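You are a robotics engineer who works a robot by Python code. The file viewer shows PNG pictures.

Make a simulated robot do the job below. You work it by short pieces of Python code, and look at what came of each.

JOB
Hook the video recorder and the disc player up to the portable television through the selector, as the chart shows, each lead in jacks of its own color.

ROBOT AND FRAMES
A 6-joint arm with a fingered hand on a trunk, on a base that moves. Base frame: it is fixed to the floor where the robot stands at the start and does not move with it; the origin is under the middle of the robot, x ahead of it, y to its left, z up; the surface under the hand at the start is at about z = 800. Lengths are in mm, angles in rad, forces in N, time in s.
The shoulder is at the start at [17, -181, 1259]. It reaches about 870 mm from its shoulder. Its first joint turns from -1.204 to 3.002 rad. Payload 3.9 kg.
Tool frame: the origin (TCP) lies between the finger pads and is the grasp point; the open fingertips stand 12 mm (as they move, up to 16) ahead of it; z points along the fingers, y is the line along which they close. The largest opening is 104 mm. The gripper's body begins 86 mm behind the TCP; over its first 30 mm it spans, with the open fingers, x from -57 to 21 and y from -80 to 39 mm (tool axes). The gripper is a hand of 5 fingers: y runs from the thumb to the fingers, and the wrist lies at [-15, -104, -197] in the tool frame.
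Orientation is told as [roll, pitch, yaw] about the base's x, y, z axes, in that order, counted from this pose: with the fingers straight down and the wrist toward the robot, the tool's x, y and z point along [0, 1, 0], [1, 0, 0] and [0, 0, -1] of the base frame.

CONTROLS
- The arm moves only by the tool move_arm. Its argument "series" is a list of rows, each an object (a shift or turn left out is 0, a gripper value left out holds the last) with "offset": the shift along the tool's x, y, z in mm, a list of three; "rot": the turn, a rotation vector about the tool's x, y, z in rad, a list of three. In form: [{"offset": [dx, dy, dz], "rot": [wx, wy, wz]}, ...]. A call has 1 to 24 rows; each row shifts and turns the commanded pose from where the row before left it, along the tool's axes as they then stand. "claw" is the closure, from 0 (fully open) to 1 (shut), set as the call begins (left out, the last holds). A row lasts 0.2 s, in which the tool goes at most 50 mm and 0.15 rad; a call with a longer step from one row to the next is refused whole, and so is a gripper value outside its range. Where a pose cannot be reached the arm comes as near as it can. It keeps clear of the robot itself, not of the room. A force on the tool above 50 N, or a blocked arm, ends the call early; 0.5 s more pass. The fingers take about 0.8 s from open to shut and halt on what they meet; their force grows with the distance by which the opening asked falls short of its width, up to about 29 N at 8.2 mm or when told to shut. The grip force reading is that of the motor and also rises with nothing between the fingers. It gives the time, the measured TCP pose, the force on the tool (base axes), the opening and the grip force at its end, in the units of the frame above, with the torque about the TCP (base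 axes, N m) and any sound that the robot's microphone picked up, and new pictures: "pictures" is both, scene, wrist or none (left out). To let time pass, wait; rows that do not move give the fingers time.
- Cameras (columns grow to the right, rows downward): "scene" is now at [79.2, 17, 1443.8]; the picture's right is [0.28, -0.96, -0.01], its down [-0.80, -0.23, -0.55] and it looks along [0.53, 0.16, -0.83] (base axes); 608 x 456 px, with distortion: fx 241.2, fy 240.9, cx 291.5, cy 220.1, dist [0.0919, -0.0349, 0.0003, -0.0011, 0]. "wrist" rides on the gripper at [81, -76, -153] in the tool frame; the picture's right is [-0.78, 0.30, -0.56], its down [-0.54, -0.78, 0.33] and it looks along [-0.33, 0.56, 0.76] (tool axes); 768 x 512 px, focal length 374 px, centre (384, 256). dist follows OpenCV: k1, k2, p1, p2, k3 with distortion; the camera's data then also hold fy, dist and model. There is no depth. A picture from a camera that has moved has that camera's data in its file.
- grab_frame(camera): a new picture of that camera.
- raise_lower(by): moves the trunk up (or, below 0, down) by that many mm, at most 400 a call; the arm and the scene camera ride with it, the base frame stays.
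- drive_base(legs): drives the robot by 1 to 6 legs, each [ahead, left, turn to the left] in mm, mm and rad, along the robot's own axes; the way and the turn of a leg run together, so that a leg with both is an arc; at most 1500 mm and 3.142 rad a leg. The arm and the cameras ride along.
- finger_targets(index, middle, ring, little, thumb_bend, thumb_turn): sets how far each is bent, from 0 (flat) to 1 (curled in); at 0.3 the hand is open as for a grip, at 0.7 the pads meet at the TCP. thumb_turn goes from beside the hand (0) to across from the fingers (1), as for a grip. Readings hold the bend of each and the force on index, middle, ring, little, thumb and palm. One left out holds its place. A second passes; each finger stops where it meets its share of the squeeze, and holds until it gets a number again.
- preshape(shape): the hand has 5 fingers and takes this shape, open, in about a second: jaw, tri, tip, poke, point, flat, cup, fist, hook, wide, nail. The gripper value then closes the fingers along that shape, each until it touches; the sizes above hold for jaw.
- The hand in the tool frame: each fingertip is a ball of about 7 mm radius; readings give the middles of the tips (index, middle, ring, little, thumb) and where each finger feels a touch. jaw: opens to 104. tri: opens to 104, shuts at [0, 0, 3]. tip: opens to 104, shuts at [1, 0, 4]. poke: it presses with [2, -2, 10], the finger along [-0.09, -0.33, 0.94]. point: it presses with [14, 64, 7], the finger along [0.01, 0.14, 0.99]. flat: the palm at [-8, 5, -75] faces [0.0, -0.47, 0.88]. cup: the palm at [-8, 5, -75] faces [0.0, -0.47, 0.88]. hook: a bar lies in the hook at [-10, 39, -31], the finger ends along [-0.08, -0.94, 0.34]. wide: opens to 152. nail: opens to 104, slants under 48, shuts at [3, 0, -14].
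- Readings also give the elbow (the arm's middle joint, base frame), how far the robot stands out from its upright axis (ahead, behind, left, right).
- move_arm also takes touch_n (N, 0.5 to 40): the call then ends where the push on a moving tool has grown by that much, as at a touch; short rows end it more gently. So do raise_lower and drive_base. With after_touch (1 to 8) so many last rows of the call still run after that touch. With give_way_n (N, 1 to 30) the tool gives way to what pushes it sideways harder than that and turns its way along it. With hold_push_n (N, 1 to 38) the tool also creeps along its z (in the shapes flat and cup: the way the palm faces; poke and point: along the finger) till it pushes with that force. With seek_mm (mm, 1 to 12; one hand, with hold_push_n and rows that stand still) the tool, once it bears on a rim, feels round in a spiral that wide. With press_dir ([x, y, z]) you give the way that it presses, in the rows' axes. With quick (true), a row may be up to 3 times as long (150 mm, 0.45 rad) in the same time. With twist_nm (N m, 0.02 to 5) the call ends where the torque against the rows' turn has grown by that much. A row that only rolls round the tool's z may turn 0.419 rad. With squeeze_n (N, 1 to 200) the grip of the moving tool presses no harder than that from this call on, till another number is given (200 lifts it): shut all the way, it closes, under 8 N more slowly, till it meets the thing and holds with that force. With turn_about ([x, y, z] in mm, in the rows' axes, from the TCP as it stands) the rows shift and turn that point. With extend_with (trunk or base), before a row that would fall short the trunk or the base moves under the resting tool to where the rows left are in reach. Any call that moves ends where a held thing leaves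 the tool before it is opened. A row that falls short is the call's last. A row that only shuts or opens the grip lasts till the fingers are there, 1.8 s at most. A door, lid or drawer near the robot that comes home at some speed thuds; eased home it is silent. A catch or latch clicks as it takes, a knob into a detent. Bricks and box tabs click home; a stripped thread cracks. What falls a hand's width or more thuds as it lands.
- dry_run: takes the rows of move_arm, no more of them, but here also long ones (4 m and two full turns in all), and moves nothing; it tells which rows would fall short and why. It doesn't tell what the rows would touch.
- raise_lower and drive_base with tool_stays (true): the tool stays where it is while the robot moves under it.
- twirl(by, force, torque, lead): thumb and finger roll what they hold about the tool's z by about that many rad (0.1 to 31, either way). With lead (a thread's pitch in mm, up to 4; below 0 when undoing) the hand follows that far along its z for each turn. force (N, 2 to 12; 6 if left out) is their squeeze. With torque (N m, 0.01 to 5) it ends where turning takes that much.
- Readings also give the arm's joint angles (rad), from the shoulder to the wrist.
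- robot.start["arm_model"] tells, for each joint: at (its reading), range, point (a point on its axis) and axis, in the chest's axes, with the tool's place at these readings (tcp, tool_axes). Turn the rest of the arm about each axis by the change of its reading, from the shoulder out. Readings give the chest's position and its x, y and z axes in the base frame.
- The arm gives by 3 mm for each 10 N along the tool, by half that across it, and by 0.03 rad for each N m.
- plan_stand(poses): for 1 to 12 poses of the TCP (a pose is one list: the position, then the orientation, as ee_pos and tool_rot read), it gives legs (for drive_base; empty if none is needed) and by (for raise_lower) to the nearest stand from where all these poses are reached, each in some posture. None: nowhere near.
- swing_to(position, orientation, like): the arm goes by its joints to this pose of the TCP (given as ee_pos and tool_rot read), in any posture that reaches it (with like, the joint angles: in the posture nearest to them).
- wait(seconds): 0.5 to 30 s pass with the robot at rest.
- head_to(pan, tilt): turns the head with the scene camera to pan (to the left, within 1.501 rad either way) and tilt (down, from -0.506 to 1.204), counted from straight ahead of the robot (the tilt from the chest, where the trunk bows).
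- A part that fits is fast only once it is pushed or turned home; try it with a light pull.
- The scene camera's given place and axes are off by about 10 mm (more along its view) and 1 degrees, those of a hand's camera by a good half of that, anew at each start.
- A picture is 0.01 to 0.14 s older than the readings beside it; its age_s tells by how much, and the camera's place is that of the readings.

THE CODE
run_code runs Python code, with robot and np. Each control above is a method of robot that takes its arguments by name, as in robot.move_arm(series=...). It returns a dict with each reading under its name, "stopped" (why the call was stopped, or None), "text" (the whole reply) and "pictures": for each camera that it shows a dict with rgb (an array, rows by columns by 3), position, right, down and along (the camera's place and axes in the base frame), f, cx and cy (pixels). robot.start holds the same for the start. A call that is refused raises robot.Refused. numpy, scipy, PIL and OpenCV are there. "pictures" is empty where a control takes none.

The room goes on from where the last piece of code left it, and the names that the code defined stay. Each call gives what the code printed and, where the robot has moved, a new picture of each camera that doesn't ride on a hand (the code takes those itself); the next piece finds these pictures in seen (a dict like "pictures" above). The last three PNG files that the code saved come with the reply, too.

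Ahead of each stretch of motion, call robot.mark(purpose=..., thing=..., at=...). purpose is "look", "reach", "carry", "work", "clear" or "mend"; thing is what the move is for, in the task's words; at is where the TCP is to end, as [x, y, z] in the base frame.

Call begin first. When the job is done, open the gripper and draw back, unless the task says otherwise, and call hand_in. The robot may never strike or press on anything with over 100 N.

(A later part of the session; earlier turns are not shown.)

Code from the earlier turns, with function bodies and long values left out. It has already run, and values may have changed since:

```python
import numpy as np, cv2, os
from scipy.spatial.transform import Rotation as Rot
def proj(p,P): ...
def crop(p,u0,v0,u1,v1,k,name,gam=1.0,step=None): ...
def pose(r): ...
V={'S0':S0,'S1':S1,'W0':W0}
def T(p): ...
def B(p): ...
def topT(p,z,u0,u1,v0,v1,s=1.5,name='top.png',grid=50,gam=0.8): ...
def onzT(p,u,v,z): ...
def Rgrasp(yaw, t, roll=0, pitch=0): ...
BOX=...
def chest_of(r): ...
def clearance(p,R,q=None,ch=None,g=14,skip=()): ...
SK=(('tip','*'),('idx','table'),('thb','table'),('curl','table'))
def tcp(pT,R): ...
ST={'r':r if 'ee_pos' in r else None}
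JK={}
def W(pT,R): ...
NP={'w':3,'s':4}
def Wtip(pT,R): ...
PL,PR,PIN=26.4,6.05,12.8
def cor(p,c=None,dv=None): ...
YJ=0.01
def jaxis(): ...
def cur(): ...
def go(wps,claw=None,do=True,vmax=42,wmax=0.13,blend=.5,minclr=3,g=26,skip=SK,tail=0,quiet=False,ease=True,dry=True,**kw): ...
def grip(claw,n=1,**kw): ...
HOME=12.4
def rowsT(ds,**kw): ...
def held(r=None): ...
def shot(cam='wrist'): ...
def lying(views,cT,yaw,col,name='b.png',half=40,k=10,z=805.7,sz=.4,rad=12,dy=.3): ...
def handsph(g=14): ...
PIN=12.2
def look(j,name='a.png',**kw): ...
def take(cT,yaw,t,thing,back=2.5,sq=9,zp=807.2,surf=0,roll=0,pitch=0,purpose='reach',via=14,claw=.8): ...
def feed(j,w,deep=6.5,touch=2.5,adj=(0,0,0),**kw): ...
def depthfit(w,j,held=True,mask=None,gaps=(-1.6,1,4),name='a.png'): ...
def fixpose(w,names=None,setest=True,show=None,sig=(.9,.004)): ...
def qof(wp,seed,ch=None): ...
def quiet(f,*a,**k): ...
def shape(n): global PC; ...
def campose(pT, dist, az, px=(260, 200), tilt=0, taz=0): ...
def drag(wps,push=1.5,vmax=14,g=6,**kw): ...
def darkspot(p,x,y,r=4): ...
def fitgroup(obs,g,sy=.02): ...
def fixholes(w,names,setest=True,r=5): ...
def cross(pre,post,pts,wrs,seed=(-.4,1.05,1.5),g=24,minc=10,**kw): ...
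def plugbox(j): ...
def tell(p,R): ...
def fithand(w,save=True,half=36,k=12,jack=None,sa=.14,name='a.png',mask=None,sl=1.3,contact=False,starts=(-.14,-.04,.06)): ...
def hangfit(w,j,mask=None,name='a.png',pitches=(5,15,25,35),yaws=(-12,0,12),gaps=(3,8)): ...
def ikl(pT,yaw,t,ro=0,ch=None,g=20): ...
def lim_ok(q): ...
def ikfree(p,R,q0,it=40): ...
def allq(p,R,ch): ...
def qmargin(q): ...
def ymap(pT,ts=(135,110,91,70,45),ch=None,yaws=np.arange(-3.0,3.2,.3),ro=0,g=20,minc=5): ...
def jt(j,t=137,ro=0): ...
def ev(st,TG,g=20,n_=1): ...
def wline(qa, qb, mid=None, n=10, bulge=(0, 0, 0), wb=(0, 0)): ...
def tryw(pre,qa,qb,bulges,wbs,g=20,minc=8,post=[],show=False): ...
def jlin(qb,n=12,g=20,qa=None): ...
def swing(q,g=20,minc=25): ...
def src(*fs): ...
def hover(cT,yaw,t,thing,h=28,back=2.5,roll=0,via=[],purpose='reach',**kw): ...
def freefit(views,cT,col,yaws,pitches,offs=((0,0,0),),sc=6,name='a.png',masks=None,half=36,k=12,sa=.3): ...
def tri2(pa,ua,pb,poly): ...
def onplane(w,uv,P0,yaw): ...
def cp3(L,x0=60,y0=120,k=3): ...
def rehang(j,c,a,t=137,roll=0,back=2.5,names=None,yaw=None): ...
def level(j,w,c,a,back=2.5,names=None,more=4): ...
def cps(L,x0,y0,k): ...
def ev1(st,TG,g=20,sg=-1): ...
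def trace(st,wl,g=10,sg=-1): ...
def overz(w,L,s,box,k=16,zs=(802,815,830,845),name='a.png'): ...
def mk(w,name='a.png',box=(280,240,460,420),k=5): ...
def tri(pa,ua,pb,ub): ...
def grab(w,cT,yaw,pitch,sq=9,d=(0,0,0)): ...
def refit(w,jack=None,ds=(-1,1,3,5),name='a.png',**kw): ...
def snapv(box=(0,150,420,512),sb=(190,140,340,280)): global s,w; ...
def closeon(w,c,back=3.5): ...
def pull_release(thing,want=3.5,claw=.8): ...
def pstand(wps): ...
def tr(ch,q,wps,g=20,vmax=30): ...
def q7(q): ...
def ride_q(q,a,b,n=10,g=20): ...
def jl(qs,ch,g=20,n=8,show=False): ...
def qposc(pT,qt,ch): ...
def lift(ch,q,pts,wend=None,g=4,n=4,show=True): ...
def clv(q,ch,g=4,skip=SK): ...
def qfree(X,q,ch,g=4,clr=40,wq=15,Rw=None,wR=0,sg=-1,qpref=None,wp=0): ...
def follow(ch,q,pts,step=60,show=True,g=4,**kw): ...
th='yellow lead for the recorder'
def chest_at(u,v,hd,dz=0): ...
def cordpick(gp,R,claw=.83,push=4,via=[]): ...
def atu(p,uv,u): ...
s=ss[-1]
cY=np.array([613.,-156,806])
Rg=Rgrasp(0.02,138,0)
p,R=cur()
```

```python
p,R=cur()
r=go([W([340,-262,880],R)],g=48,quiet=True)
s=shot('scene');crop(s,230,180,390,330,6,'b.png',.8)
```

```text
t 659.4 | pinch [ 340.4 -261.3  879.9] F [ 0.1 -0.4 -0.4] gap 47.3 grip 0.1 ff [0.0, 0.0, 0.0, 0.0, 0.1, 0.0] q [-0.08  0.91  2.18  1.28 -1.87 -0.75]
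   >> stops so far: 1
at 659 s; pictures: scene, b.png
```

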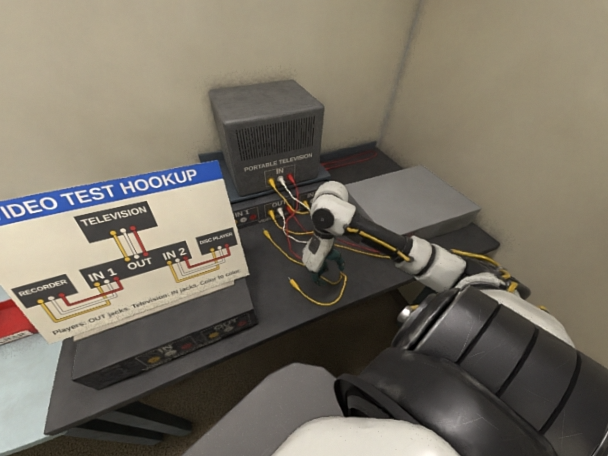

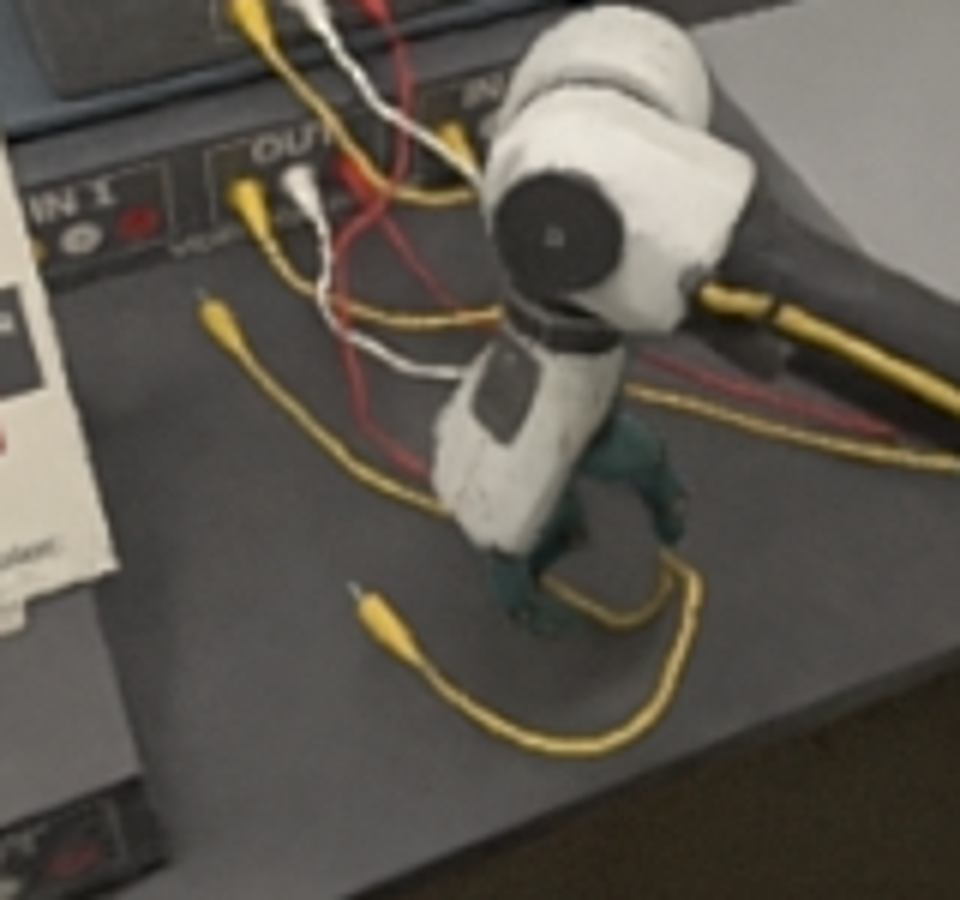

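```python
w=shot();crop(w,200,200,500,512,3.5,'a.png',.8)
print(ST['r']['text'])
```

```text
t: 659.4
ee_pos: [394.7, -167.1, 883.4]
tool_rot: [0.262, 0.426, 2.021]
force: [0.2, -0.4, -0.4]
moment: [0.02, 0.01, 0.0]
finger_gap: 47.3
finger_force: 0.1
shape: tip
bend: [0.52, 0.93, 0.95, 0.96, 0.51, 1.0]
finger forces: [0.0, 0.0, 0.0, 0.0, 0.1, 0.0]
fingertips: [[0.2, 30.3, 4.1], [-7.9, -4.7, -46.8], [-25.1, -6.7, -55.4], [-35.7, -8.3, -61.8], [0.5, -31.8, 2.4]]
joint angles: [-0.075, 0.913, 0.0, 2.178, 1.279, -1.873, -0.754]
elbow: [234.9, -371.9, 1054.0]
joints allow a turn about the tool's z of: [0.524, 0.0]
trunk travel left (down, up): [-362.0, 95.0]
robot x, y, heading: [-19.7, -5.1, 0.556]
stands out: [384.0, 323.0, 292.0, 527.0]
chest position: [-36.0, -23.2, 1259.6]
chest axes: [[0.8504, 0.5255, -0.0258], [-0.5256, 0.8507, 0.0033], [0.0236, 0.0108, 0.9997]]
head pan, tilt: [-0.667, 0.789]
stops so far: 1
at 659 s; pictures: a.png
```

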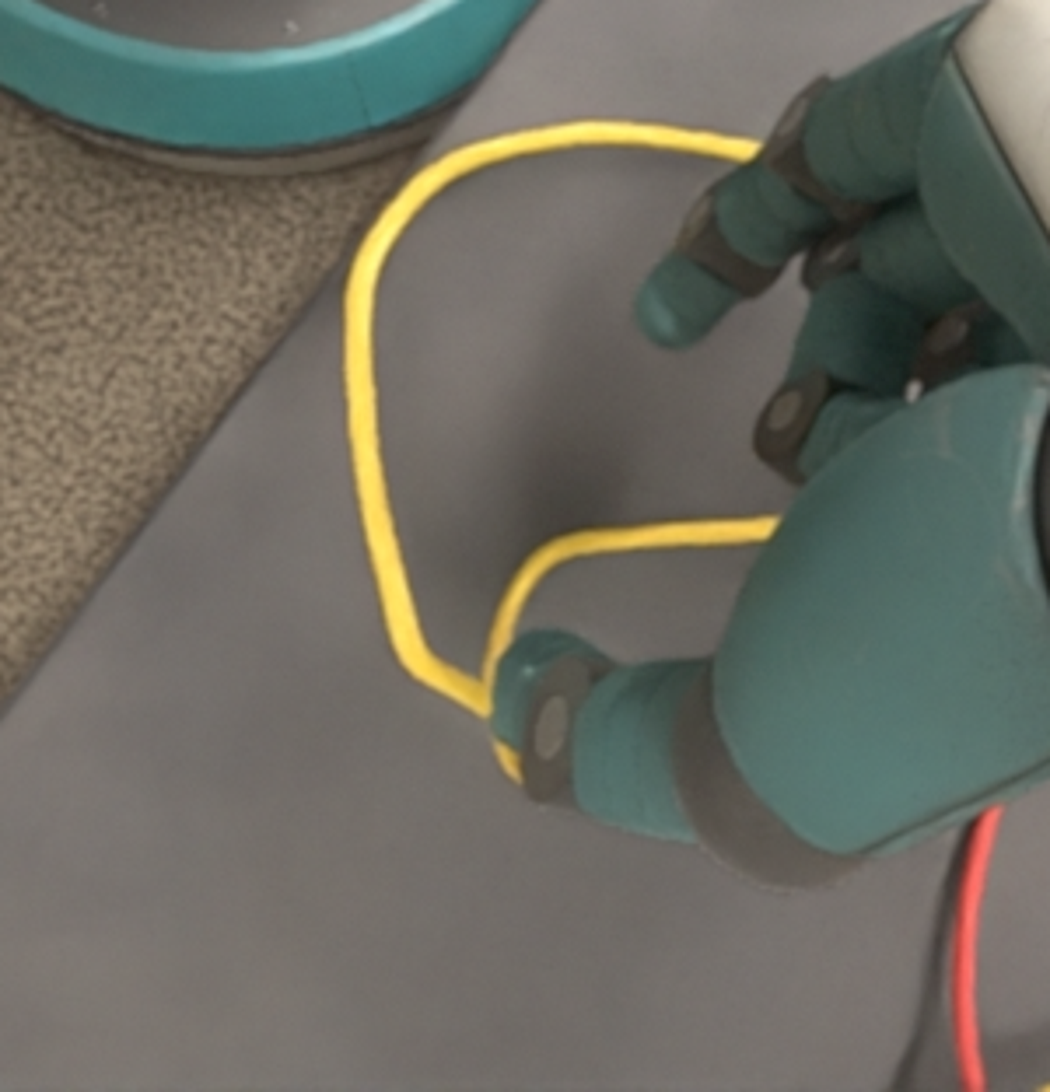

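```python
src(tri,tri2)
print(tri([(s,(341.3,272.5)),(w,(349,424))]) if False else '')
p,R=pose(ST['r']);print('thumb tip',T(p+R@np.array([.5,-31.8,2.4])))
```

```text
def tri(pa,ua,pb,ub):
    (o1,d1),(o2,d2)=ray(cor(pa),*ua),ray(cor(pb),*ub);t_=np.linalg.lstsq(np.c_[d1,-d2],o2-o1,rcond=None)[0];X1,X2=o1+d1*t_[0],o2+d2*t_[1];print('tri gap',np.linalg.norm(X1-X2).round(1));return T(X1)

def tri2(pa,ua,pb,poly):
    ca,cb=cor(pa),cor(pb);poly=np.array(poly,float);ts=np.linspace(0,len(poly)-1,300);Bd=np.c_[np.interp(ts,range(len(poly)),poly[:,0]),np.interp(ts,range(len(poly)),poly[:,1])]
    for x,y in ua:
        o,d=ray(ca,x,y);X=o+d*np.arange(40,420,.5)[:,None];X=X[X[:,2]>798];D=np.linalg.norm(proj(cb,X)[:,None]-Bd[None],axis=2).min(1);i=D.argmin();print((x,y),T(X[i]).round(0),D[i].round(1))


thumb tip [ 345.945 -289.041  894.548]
at 659 s; pictures: none, as the robot has not moved
```

```python
print(tri(s,(341.3,272.5),w,(349,424)))
print(tri(s,(230+697/6,180+577/6),w,(200+412/3.5,200+660/3.5)))
print(tri(s,(230+620/6,180+627/6),w,(200+555/3.5,200+548/3.5)))
print(proj(cor(s),(p+R@np.array([.5,-31.8,2.4]))[None]), proj(cor(w),(p+R@np.array([.5,-31.8,2.4]))[None]))
```

```text
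tri gap 0.6
[ 374.997 -321.24   809.419]
tri gap 1.5
[ 335.45  -305.615  860.64 ]
tri gap 3.7
[ 354.225 -284.463  795.965]
[[340.708 268.297]] [[356.023 389.132]]
at 659 s; pictures: none, as the robot has not moved
```

```python
p,R=cur();Rg=Rgrasp(0.05,138,0)
robot.mark(purpose='reach',thing=th,at=tcp(cY+[-2.5,0,1],Rg).tolist())
from scipy.spatial.transform import Slerp
Rm=Slerp([0,1],Rot.from_matrix([R,Rg]))(0.35).as_matrix()
r=go([W([410,-225,895],Rm)],g=48,quiet=True)
s=shot('scene');crop(s,230,180,390,330,6,'b.png',.8);w=shot();crop(w,0,0,768,512,1.4,'a.png',.8)
```

```text
t 660.8 | pinch [ 410.5 -224.6  895.5] F [-0.8  0.  -0.2] gap 47.5 grip 0.1 ff [0.1, 0.1, 0.1, 0.0, 0.1, 0.0] q [-0.07  0.98  2.21  1.22 -1.52 -0.86]
   >> stops so far: 1
at 661 s; pictures: scene, b.png, a.png
```

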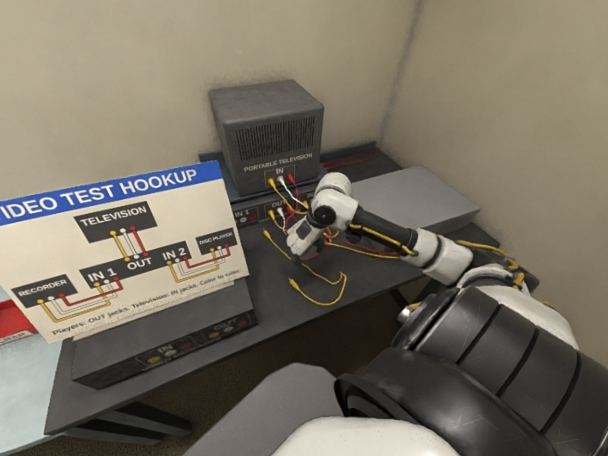

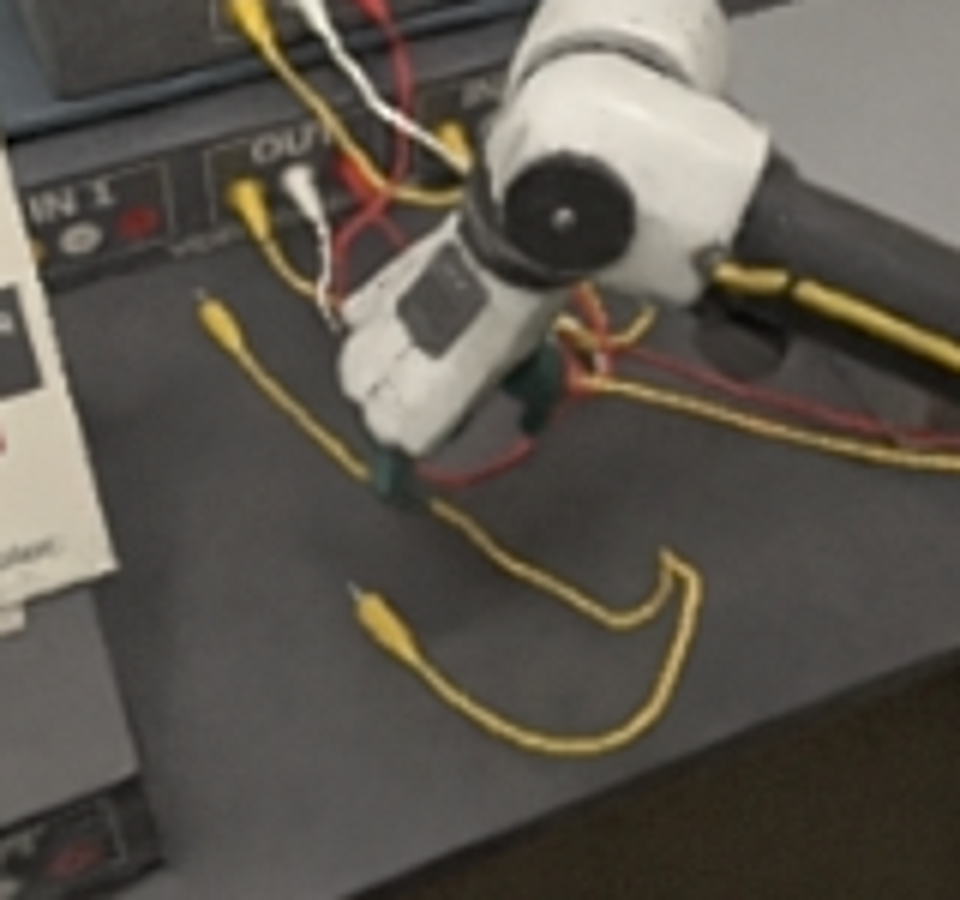

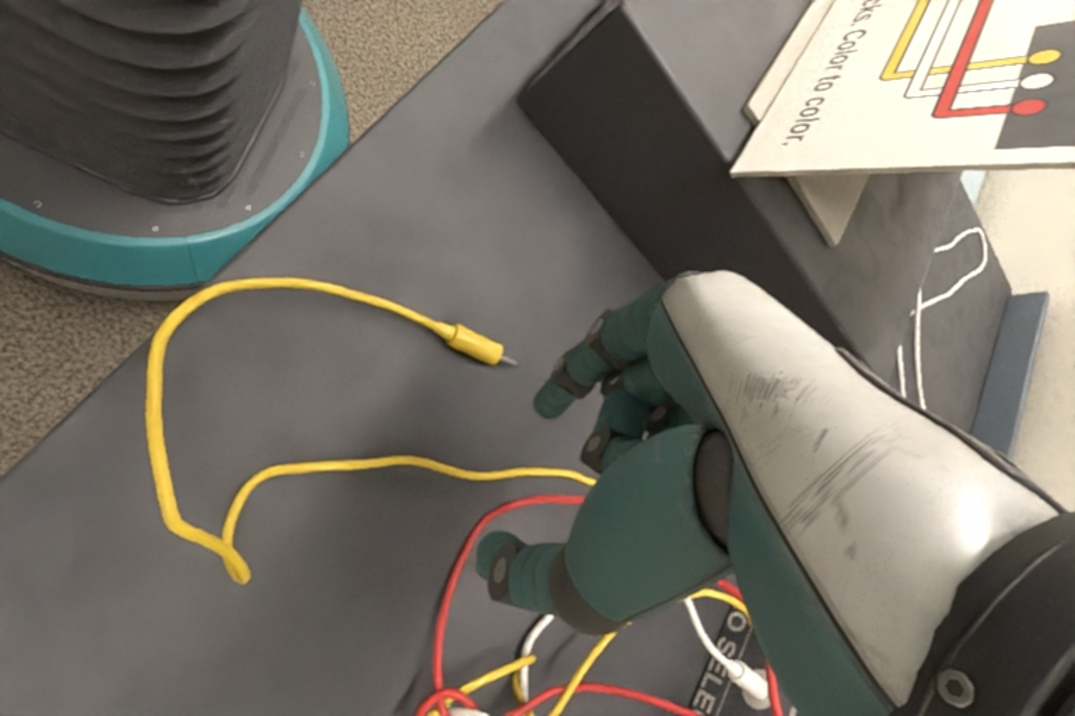

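```python
print(onzT(s,230+220/6,180+325/6,806),onzT(s,230+385/6,180+622/6,806))
cS,yS=lying([w],onzT(w,475/1.4,345/1.4,806),.35,'Y',name=None)
r=hover([610,-152,806],.15,138,th,via=[W([530,-170,880],Rgrasp(.15,138,3))])
w=shot();crop(w,150,150,650,512,2.2,'a.png',.8)
```

```text
[ 607.518 -155.324  806.   ] [ 394.044 -174.275  806.   ]
lying [ 395.3 -173.7  805.9] yaw 0.307 pitch -0.027 n [54]
rows 9 ik err 0.0 jump 0.19 q end [ 0.24  0.54  0.    1.57  1.16 -1.07 -1.76] [(29.0, 'thb', 'p_oY', 8), (50.0, 'thb', 'p_oW', 8), (57.0, 'curl', 'sel', 8), (76.0, 'curl', 'rec', 6)]
t 663.6 | pinch [ 606.  -152.4  833.5] F [ 0.5 -0.1 -0.2] gap 20.4 grip 0.0 ff [0.1, 0.0, 0.0, 0.0, 0.0, 0.0] q [ 0.24  0.53  1.59  1.15 -1.08 -1.74]
   >> stops so far: 1
at 664 s; pictures: scene, a.png
```

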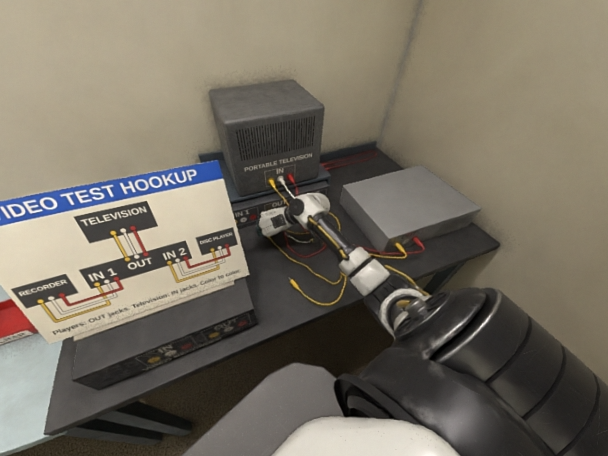

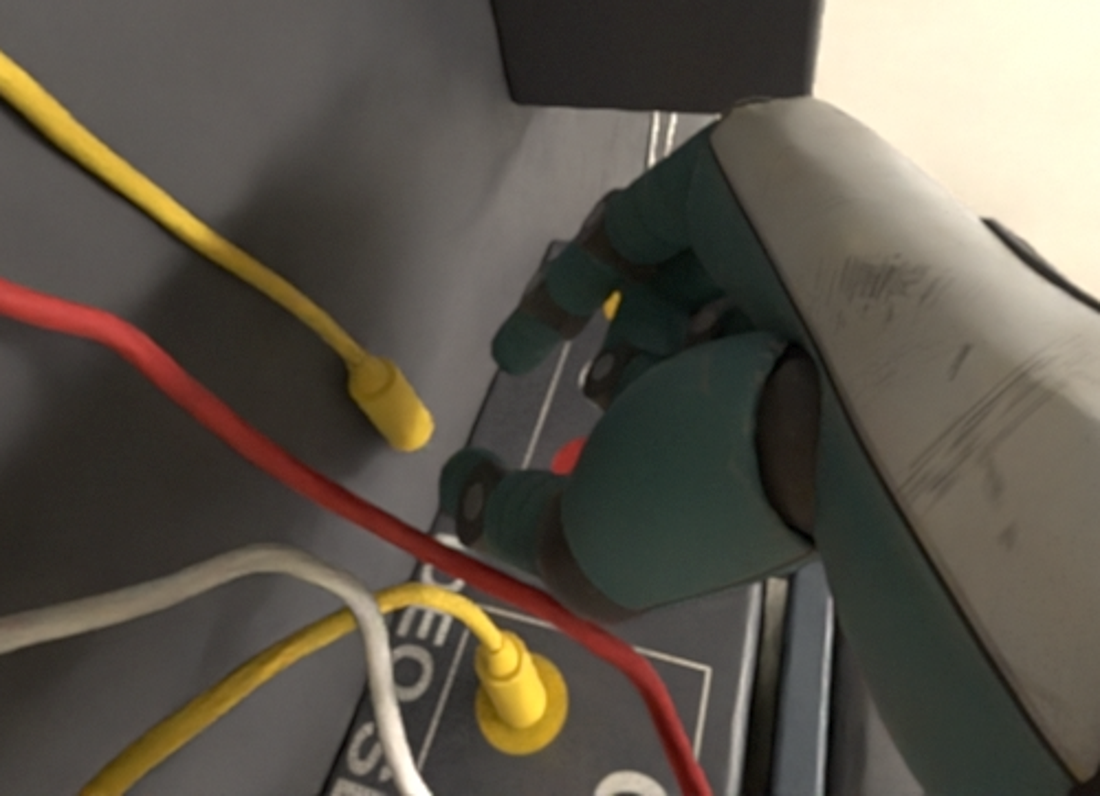

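```python
c0=onzT(w,150+392/2.2,150+405/2.2,806);print(c0)
c,yw=lying([w],c0,.2,'Y')
```

```text
[ 613.285 -154.374  806.   ]
lying [ 613.4 -154.4  805.8] yaw 0.18 pitch 0.009 n [50]
at 664 s; pictures: b.png
```

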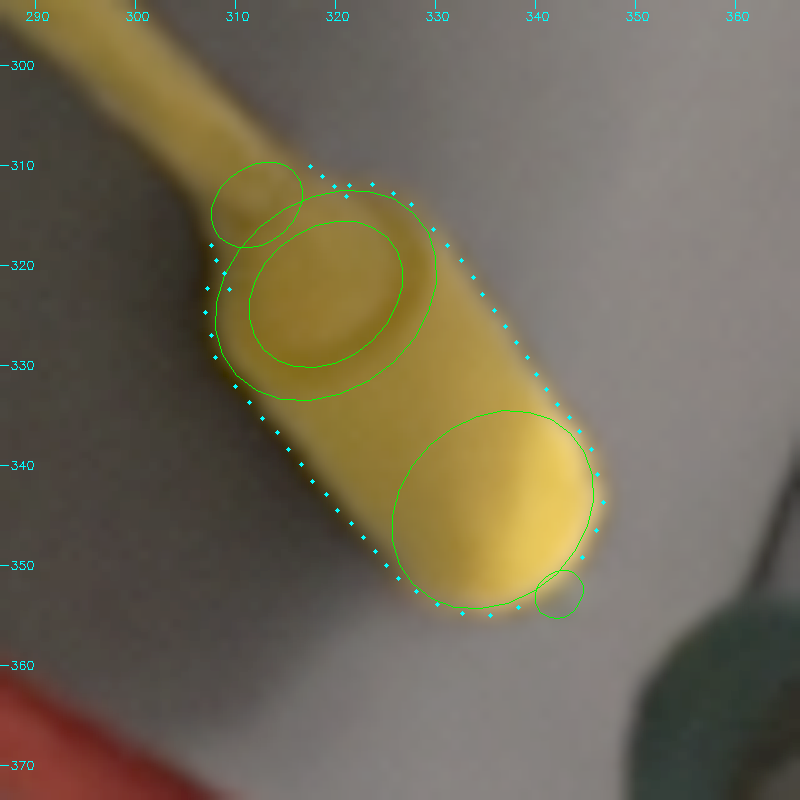

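```python
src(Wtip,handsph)
ch=chest_of(ST['r'])
for t in (130,137,144):
  for roll in (20,28,35,42):
    for dy in (0,.06,.12):
        out=[]
        for s_ in (30,14):
            R=Rgrasp(YJ+dy,t,roll);p,R=W(JK['i1Y']-s_*jaxis()-2.5*jaxis(),R);q=qof((p,R),ST['r']['joint angles'])
            out.append(clearance(p,R,q,ch,14,SK)[:2])
        print(t,roll,dy,out)
```

```text
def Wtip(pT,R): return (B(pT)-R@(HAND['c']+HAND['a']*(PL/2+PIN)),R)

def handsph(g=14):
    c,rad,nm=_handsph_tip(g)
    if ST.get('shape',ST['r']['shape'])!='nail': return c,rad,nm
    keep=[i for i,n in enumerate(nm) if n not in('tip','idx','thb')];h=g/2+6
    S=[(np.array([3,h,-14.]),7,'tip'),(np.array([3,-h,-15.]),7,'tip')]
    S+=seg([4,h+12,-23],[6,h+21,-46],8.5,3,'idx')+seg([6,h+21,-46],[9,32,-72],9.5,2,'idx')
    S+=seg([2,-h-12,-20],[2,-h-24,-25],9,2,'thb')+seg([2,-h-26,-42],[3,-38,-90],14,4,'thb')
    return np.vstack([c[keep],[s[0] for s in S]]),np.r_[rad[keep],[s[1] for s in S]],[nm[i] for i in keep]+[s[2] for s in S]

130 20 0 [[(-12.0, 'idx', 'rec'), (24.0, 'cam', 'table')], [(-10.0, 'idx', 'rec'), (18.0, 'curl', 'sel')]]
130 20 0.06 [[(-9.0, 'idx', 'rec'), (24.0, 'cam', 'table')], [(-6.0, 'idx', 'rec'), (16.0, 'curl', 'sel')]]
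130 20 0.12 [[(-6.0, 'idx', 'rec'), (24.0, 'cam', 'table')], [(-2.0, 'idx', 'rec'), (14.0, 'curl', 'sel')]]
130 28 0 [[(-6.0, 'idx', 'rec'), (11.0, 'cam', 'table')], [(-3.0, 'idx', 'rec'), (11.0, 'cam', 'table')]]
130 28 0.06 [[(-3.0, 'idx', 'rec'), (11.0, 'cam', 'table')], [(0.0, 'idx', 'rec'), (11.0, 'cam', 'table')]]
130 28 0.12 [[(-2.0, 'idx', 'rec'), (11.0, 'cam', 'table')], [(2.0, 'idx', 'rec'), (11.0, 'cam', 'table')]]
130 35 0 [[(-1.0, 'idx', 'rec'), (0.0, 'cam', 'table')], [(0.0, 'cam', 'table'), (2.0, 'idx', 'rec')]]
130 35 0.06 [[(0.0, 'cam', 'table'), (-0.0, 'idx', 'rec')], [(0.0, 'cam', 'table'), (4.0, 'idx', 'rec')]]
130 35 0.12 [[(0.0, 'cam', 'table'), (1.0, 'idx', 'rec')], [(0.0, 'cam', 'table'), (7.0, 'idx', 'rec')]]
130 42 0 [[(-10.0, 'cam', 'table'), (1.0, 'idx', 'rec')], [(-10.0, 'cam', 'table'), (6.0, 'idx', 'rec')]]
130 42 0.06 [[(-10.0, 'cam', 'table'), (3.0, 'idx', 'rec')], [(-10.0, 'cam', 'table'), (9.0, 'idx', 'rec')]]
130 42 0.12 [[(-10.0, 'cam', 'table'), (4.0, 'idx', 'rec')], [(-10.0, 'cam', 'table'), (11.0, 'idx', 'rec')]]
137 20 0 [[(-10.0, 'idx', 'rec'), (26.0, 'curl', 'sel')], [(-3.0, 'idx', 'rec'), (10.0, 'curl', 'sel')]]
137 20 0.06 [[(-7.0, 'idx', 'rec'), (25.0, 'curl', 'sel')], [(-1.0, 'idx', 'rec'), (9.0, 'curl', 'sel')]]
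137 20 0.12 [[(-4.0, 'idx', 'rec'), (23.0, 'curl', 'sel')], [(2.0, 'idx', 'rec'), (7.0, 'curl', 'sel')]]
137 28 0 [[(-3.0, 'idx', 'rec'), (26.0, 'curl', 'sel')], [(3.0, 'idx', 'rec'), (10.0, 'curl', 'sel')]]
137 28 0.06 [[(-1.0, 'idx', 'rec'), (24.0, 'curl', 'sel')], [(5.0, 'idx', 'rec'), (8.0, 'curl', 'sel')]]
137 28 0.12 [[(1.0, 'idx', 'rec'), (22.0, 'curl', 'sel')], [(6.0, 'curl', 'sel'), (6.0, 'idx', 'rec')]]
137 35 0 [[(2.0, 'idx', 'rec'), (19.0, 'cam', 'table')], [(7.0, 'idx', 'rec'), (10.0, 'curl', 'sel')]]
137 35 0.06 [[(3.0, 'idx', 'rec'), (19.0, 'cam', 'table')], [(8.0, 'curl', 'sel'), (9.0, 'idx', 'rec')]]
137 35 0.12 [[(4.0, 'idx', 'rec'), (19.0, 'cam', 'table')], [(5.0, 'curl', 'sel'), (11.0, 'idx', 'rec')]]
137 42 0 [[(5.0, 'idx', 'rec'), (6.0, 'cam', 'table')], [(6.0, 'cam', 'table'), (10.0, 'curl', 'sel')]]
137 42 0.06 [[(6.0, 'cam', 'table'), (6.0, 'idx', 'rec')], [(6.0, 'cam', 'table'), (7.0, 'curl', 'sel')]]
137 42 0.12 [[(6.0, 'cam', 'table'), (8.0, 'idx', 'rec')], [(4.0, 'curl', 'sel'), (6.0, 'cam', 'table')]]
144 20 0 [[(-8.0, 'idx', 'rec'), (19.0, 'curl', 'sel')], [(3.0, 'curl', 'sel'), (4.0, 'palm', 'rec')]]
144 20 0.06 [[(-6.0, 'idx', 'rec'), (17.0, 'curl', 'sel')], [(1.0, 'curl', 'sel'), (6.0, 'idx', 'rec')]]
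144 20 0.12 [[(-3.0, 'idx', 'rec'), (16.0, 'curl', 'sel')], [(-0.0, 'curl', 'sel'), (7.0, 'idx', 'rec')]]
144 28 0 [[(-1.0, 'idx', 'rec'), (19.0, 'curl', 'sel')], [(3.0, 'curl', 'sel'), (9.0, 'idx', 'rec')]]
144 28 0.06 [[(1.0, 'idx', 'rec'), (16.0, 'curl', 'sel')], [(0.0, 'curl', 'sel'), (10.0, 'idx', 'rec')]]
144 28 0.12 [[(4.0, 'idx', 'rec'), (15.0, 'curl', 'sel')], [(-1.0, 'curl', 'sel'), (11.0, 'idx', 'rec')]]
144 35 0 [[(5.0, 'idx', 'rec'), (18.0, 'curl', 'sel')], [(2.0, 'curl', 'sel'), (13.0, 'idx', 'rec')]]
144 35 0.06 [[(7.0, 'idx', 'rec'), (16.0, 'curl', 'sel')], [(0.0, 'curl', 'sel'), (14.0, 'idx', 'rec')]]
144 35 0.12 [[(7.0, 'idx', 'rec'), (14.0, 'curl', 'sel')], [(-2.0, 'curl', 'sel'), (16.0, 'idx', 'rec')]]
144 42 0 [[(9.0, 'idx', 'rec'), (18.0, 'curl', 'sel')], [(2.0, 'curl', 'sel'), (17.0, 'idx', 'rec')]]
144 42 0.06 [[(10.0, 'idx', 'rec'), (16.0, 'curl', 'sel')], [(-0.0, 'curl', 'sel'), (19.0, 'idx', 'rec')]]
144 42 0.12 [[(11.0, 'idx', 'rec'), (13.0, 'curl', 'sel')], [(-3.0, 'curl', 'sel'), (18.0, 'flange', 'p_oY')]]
at 664 s; pictures: none, as the robot has not moved
```

```python
print(PL,PIN,HOME)
for roll in (28,35):
    R=Rgrasp(YJ+.06,138,roll);p,R=W(JK['i1Y']-26*jaxis(),R)
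    c_,rad,nm=handsph(14)
    for n in sorted(set(nm)):
        I=[i for i in range(len(nm)) if nm[i]==n];X=T(p+c_[I]@R.T);print(roll,n,[(tuple(x.round(0).astype(int)),int(rad[i])) for x,i in list(zip(X,I))[::max(1,len(I)//3)]])
print(BOX['rec'])
wprev=V['W%d'%(NP['w']-2)]
print(onzT(w,150+513/2.2,150+100/2.2,799.5),onzT(w,150+812/2.2,150+98/2.2,893))
crop(w,0,0,768,512,1.4,'a.png',.7)
```

```text
26.4 12.2 12.4
28 cam [((np.int64(477), np.int64(-174), np.int64(851)), 17), ((np.int64(482), np.int64(-177), np.int64(874)), 17), ((np.int64(490), np.int64(-182), np.int64(872)), 12), ((np.int64(510), np.int64(-181), np.int64(884)), 12), ((np.int64(530), np.int64(-181), np.int64(896)), 12)]
28 curl [((np.int64(632), np.int64(-43), np.int64(885)), 8), ((np.int64(640), np.int64(-58), np.int64(897)), 8), ((np.int64(645), np.int64(-75), np.int64(907)), 8)]
28 flange [((np.int64(574), np.int64(-165), np.int64(914)), 36), ((np.int64(561), np.int64(-187), np.int64(920)), 36)]
28 idx [((np.int64(633), np.int64(-47), np.int64(861)), 8), ((np.int64(616), np.int64(-48), np.int64(875)), 8), ((np.int64(603), np.int64(-53), np.int64(888)), 9)]
28 palm [((np.int64(589), np.int64(-68), np.int64(902)), 16), ((np.int64(606), np.int64(-73), np.int64(915)), 16), ((np.int64(626), np.int64(-80), np.int64(931)), 16)]
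28 thb [((np.int64(635), np.int64(-81), np.int64(847)), 9), ((np.int64(617), np.int64(-102), np.int64(861)), 9), ((np.int64(601), np.int64(-115), np.int64(873)), 14)]
28 tip [((np.int64(646), np.int64(-46), np.int64(849)), 7), ((np.int64(647), np.int64(-71), np.int64(836)), 7)]
28 wrist [((np.int64(550), np.int64(-207), np.int64(926)), 42), ((np.int64(537), np.int64(-230), np.int64(933)), 42), ((np.int64(524), np.int64(-253), np.int64(939)), 42), ((np.int64(511), np.int64(-276), np.int64(946)), 42)]
35 cam [((np.int64(477), np.int64(-174), np.int64(838)), 17), ((np.int64(482), np.int64(-180), np.int64(861)), 17), ((np.int64(490), np.int64(-185), np.int64(858)), 12), ((np.int64(510), np.int64(-186), np.int64(870)), 12), ((np.int64(530), np.int64(-187), np.int64(882)), 12)]
35 curl [((np.int64(632), np.int64(-48), np.int64(886)), 8), ((np.int64(640), np.int64(-64), np.int64(897)), 8), ((np.int64(646), np.int64(-83), np.int64(905)), 8)]
35 flange [((np.int64(574), np.int64(-173), np.int64(901)), 36), ((np.int64(562), np.int64(-196), np.int64(905)), 36)]
35 idx [((np.int64(634), np.int64(-49), np.int64(862)), 8), ((np.int64(617), np.int64(-52), np.int64(877)), 8), ((np.int64(603), np.int64(-59), np.int64(889)), 9)]
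35 palm [((np.int64(590), np.int64(-75), np.int64(901)), 16), ((np.int64(606), np.int64(-82), np.int64(913)), 16), ((np.int64(627), np.int64(-91), np.int64(928)), 16)]
35 thb [((np.int64(635), np.int64(-82), np.int64(844)), 9), ((np.int64(617), np.int64(-104), np.int64(856)), 9), ((np.int64(602), np.int64(-118), np.int64(866)), 14)]
35 tip [((np.int64(646), np.int64(-47), np.int64(850)), 7), ((np.int64(647), np.int64(-71), np.int64(835)), 7)]
35 wrist [((np.int64(551), np.int64(-216), np.int64(909)), 42), ((np.int64(538), np.int64(-240), np.int64(912)), 42), ((np.int64(525), np.int64(-263), np.int64(916)), 42), ((np.int64(512), np.int64(-287), np.int64(920)), 42)]
([327, -44, 800], [600, 315, 893])
[603.49  -35.837 799.5  ] [646.451  36.42  893.   ]
at 664 s; pictures: a.png
```

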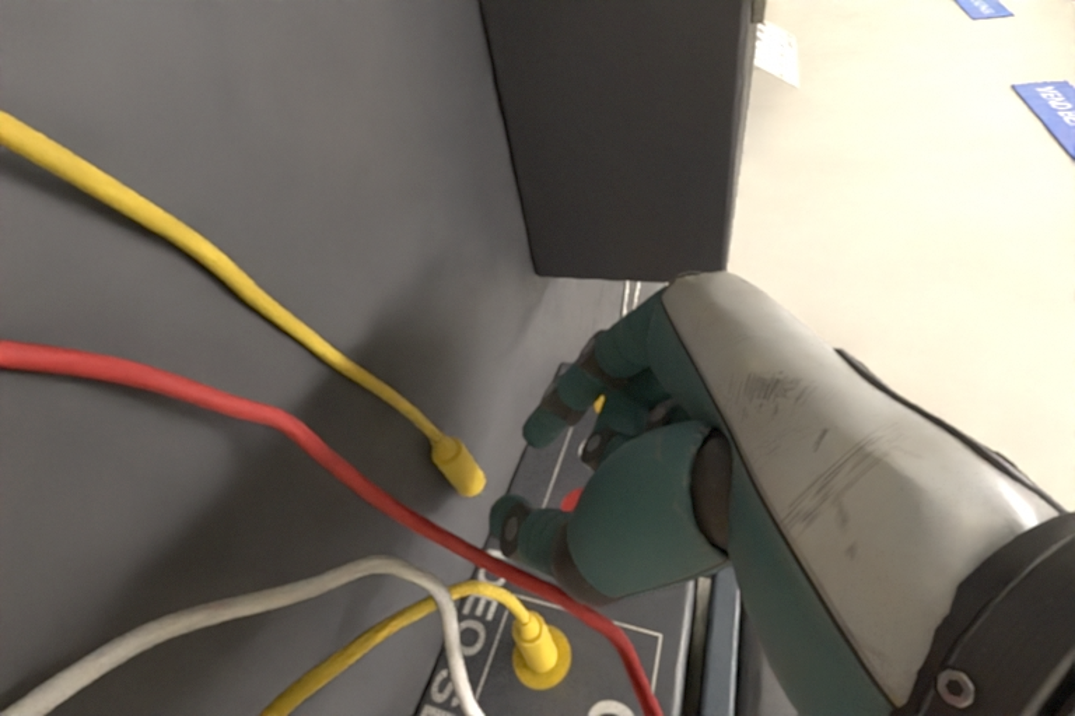

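```python
r=take(c,yw,137,th)
print(held())
Rt=Rgrasp(YJ+.07,140,35)
wps=[W([612,-152,828],Rgrasp(.17,138,6)),Wtip(JK['i1Y']+[-16,-48,3],Rgrasp(.13,140,28)),Wtip(JK['i1Y']+[-8,-7,0],Rt)]
ps=go(wps,do=False,g=14,vmax=16,wmax=.07)
```

```text
t 664.5 | pinch [ 612.  -155.5  809.3] F [ 0.8 -0.  -0.5] gap 20.4 grip 0.1 ff [0.0, 0.0, 0.0, 0.1, 0.2, 0.1] q [ 0.26  0.52  1.48  1.2  -1.06 -1.89]
   >> stops so far: 1
t 665.6 | pinch [ 612.5 -154.1  809. ] F [0.1 0.9 4.6] gap 5.5 grip 9.3 ff [11.2, 0.0, 0.0, 0.0, 7.3, 0.0] q [ 0.26  0.52  1.48  1.2  -1.06 -1.89]
   >> touch: [[1.4, 10.2, 7.9], -, -, -, [1.3, -4.7, 3.9]]
   >> stops so far: 1
hand [ 0.6 -0.6  8.3] [-0.73  0.    0.68] (3.5, 2.5)
True
rows 11 ik err 0.0 jump 0.08 q end [ 0.42  0.47  0.    1.18  1.8  -0.99 -1.99] [(12.0, 'idx', 'rec', 10), (23.0, 'curl', 'sel', 10), (26.0, 'thb', 'p_oY', 1), (31.0, 'cam', 'table', 10)]
every row is in reach
at 666 s; pictures: scene
```

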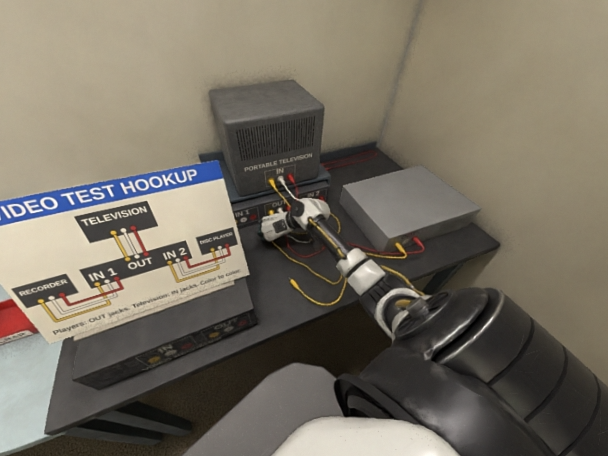

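```python
robot.mark(purpose='carry',thing=th+', to selector IN 1',at=wps[-1][0].tolist())
r=go(wps,g=14,vmax=16,wmax=.07,quiet=True,tail=1);print(held())
w=look('i1Y',sl=2);crop(w,0,0,768,512,1.4,'b.png',.7)
```

```text
t 668.2 | pinch [640.8 -70.8 845.1] F [-0.3 -0.2 -1.3] gap 3.7 grip 4.3 ff [4.4, 0.0, 0.0, 0.0, 4.5, 0.0] q [ 0.41  0.47  1.2   1.78 -0.98 -1.97]
   >> touch: [[1.9, 6.9, 6.3], -, -, -, [1.1, -5.3, 5.2]]
   >> stops so far: 1
   miss [ 3.7 -0.8 -1.3]
True
fixpose {'i1Y': 5, 'i1W': 3, 'i1R': 28} med 0.62 tcp shift [-0.1  1.3  1.3] vs est [0.3 1.2 1.2]
   starts [(np.float64(28.7), [-2.9, -8.5, 1.7]), (np.float64(27.7), [-3.4, -7.4, 1.4]), (np.float64(28.9), [-3.0, -8.2, 1.7])]
in hand c [-0.6  0.4  8.9] a [-0.78  -0.058  0.623] out,ahead (3.4, 3.5) | yaw,pitch [ 0.9 -0.5] n [15, 5, 0, 8, 5] ('tip-jack', array([-3. , -8.2,  1.7]))
at 668 s; pictures: scene, a.png, b.png
```

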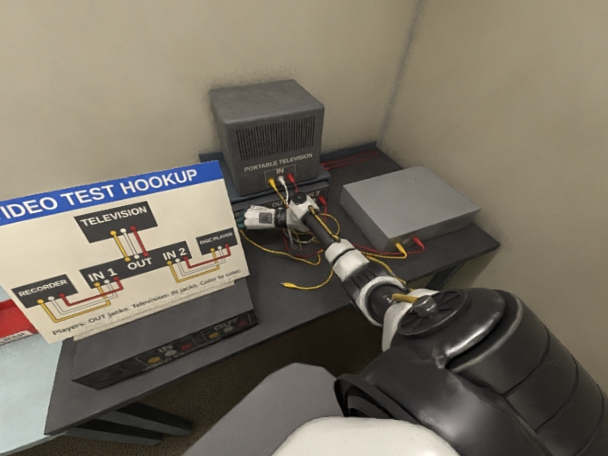

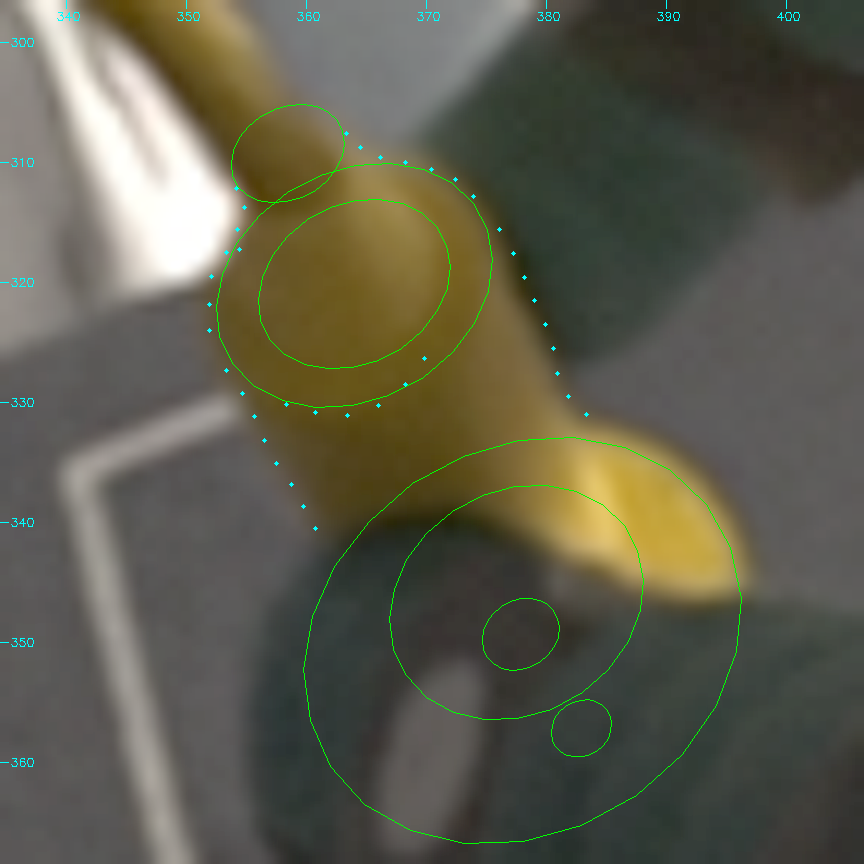

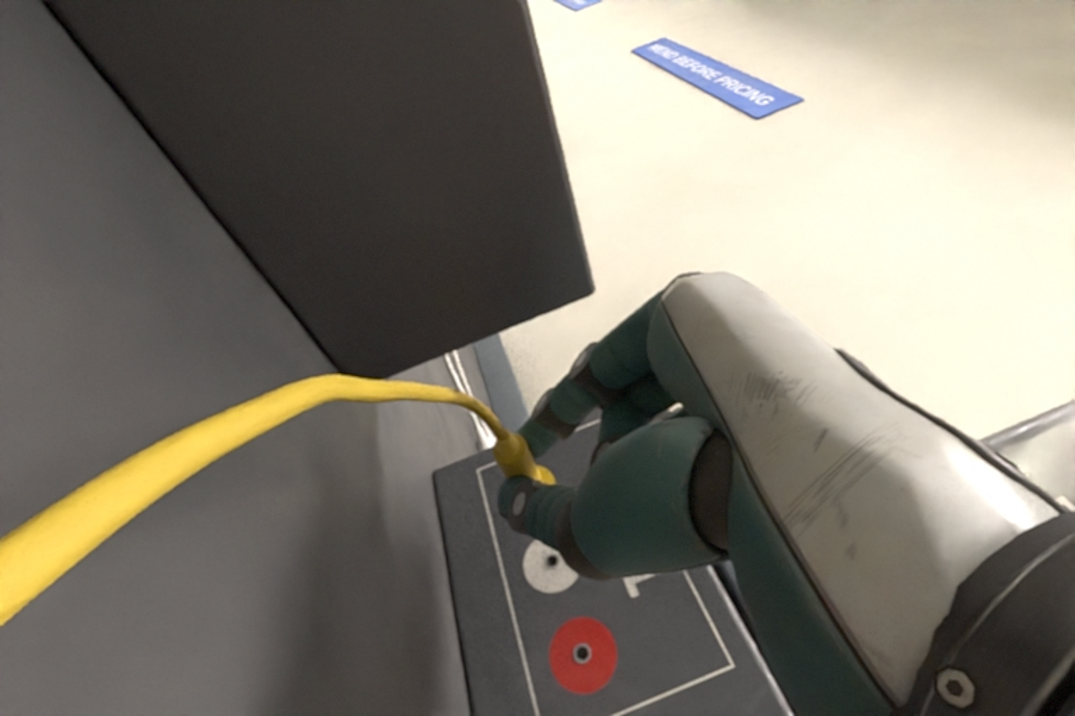

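```python
r=rowsT([[-.5,4,-.8],[0,4,-.8]],touch_n=3)
w=look('i1Y',sl=2);crop(w,250,150,550,450,3.3,'b.png',.7)
```

```text
t 669.1 | pinch [639.2 -63.2 845. ] F [ 0.9  0.6 -0.8] gap 3.7 grip 4.2 ff [4.3, 0.0, 0.0, 0.1, 4.5, 0.1] q [ 0.41  0.45  1.21  1.76 -0.97 -1.96]
   >> touch: [[2.2, 7.0, 6.0], -, -, -, [0.7, -5.0, 5.0]]
   >> stops so far: 1
fixpose {'i1W': 10, 'i1R': 20} med 0.51 tcp shift [0.  0.1 0.3] vs est [-0.9 -1.4  0.8]
   starts [(np.float64(32.3), [-5.3, -2.8, 1.1]), (np.float64(30.5), [-5.4, -2.6, 1.1]), (np.float64(28.5), [-6.6, 0.0, 0.3])]
in hand c [-0.2  0.6  8. ] a [-0.791 -0.083  0.607] out,ahead (3.0, 2.5) | yaw,pitch [-0.8 -0.6] n [20, 4, 1, 8, 3] ('tip-jack', array([-5.3, -2.8,  1.1]))
at 669 s; pictures: scene, a.png, b.png
```

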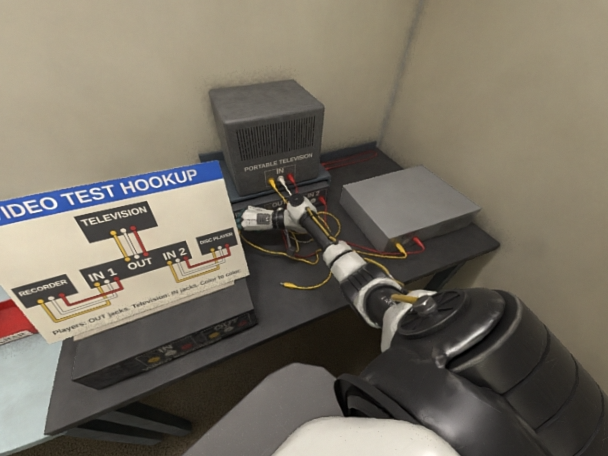

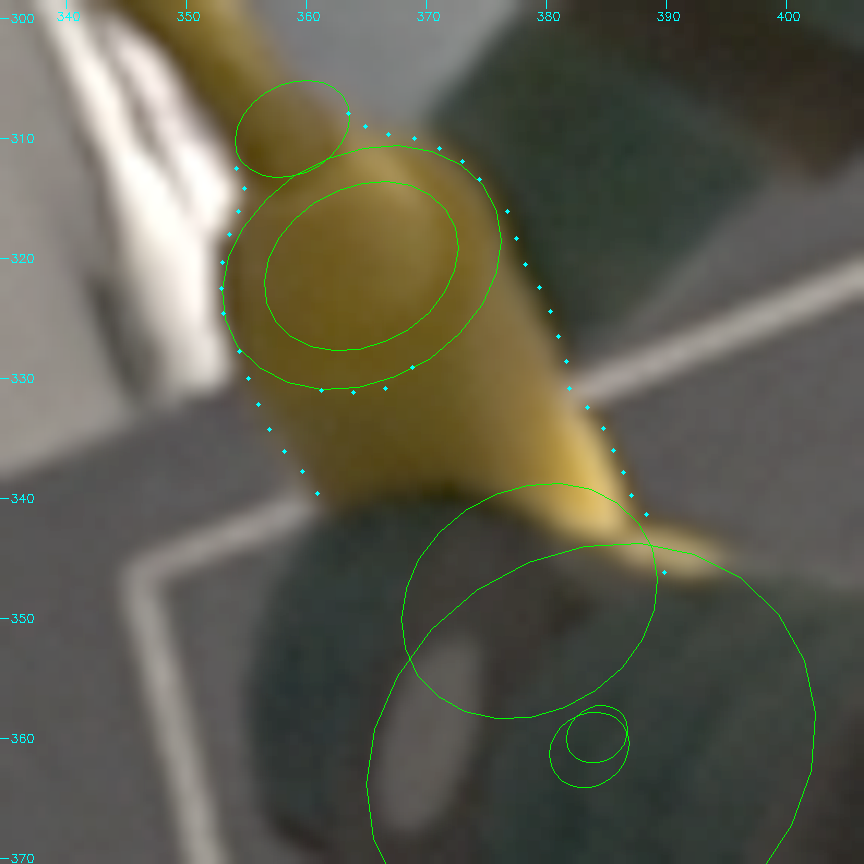

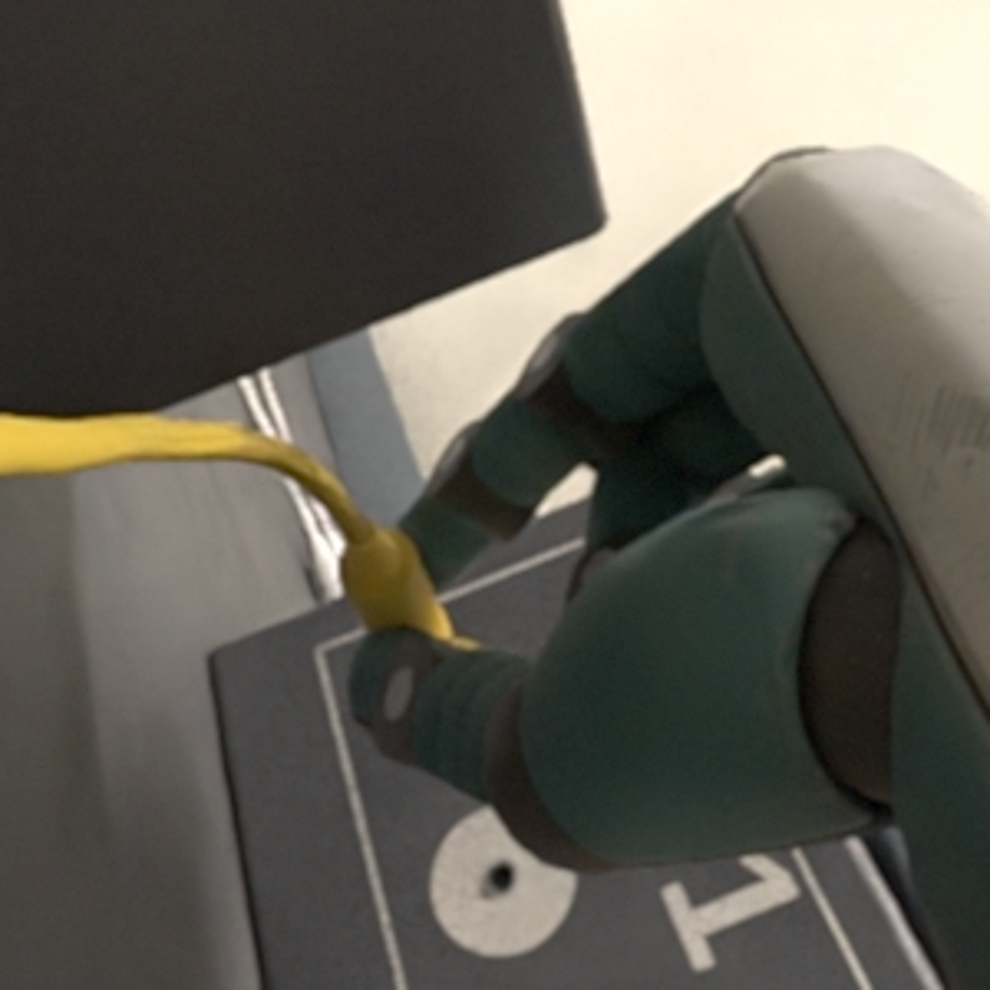

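```python
j='i1Y'
robot.mark(purpose='work',thing=th+', into selector IN 1',at=(cur()[0]+B(14*jaxis())).tolist())
r=feed(j,w,adj=(0,-.2,0),deep=9,touch=3)
w=shot();fixpose(w);c,a=depthfit(w,j,held=held(),gaps=(3,6,9,13));crop(w,250,150,550,450,3.3,'b.png',.7)
```

```text
t 671.0 | pinch [649.  -61.2 844.6] F [-1.6 -0.7 -0.3] gap 3.7 grip 5.9 ff [6.0, 0.1, 0.0, 0.0, 6.5, 0.0] q [ 0.45  0.44  1.15  1.75 -0.99 -1.99]
   >> touch: [[1.3, 5.9, 5.8], -, -, -, [1.1, -4.8, 4.6]]
   >> stops so far: 1
   >> stopped in row 6: the force on the tool changed by as much as was asked; the commanded pose now lies on the row's line, as far along as the tool got
fixpose {'i1Y': 5, 'i1W': 8, 'i1R': 22} med 0.52 tcp shift [ 0.2 -0.1  0.4] vs est [ 0.2 -0.1  0.4]
i1Y gap 5.4 yaw,pitch [-1.   1.7] centre [653.1 -58.2 841.6] pinch [649.2 -61.3 845. ] out,ahead (4.7, 3.7) y 0.4 n 36 rear px [362.4 320.3]
at 671 s; pictures: scene, a.png, b.png
```

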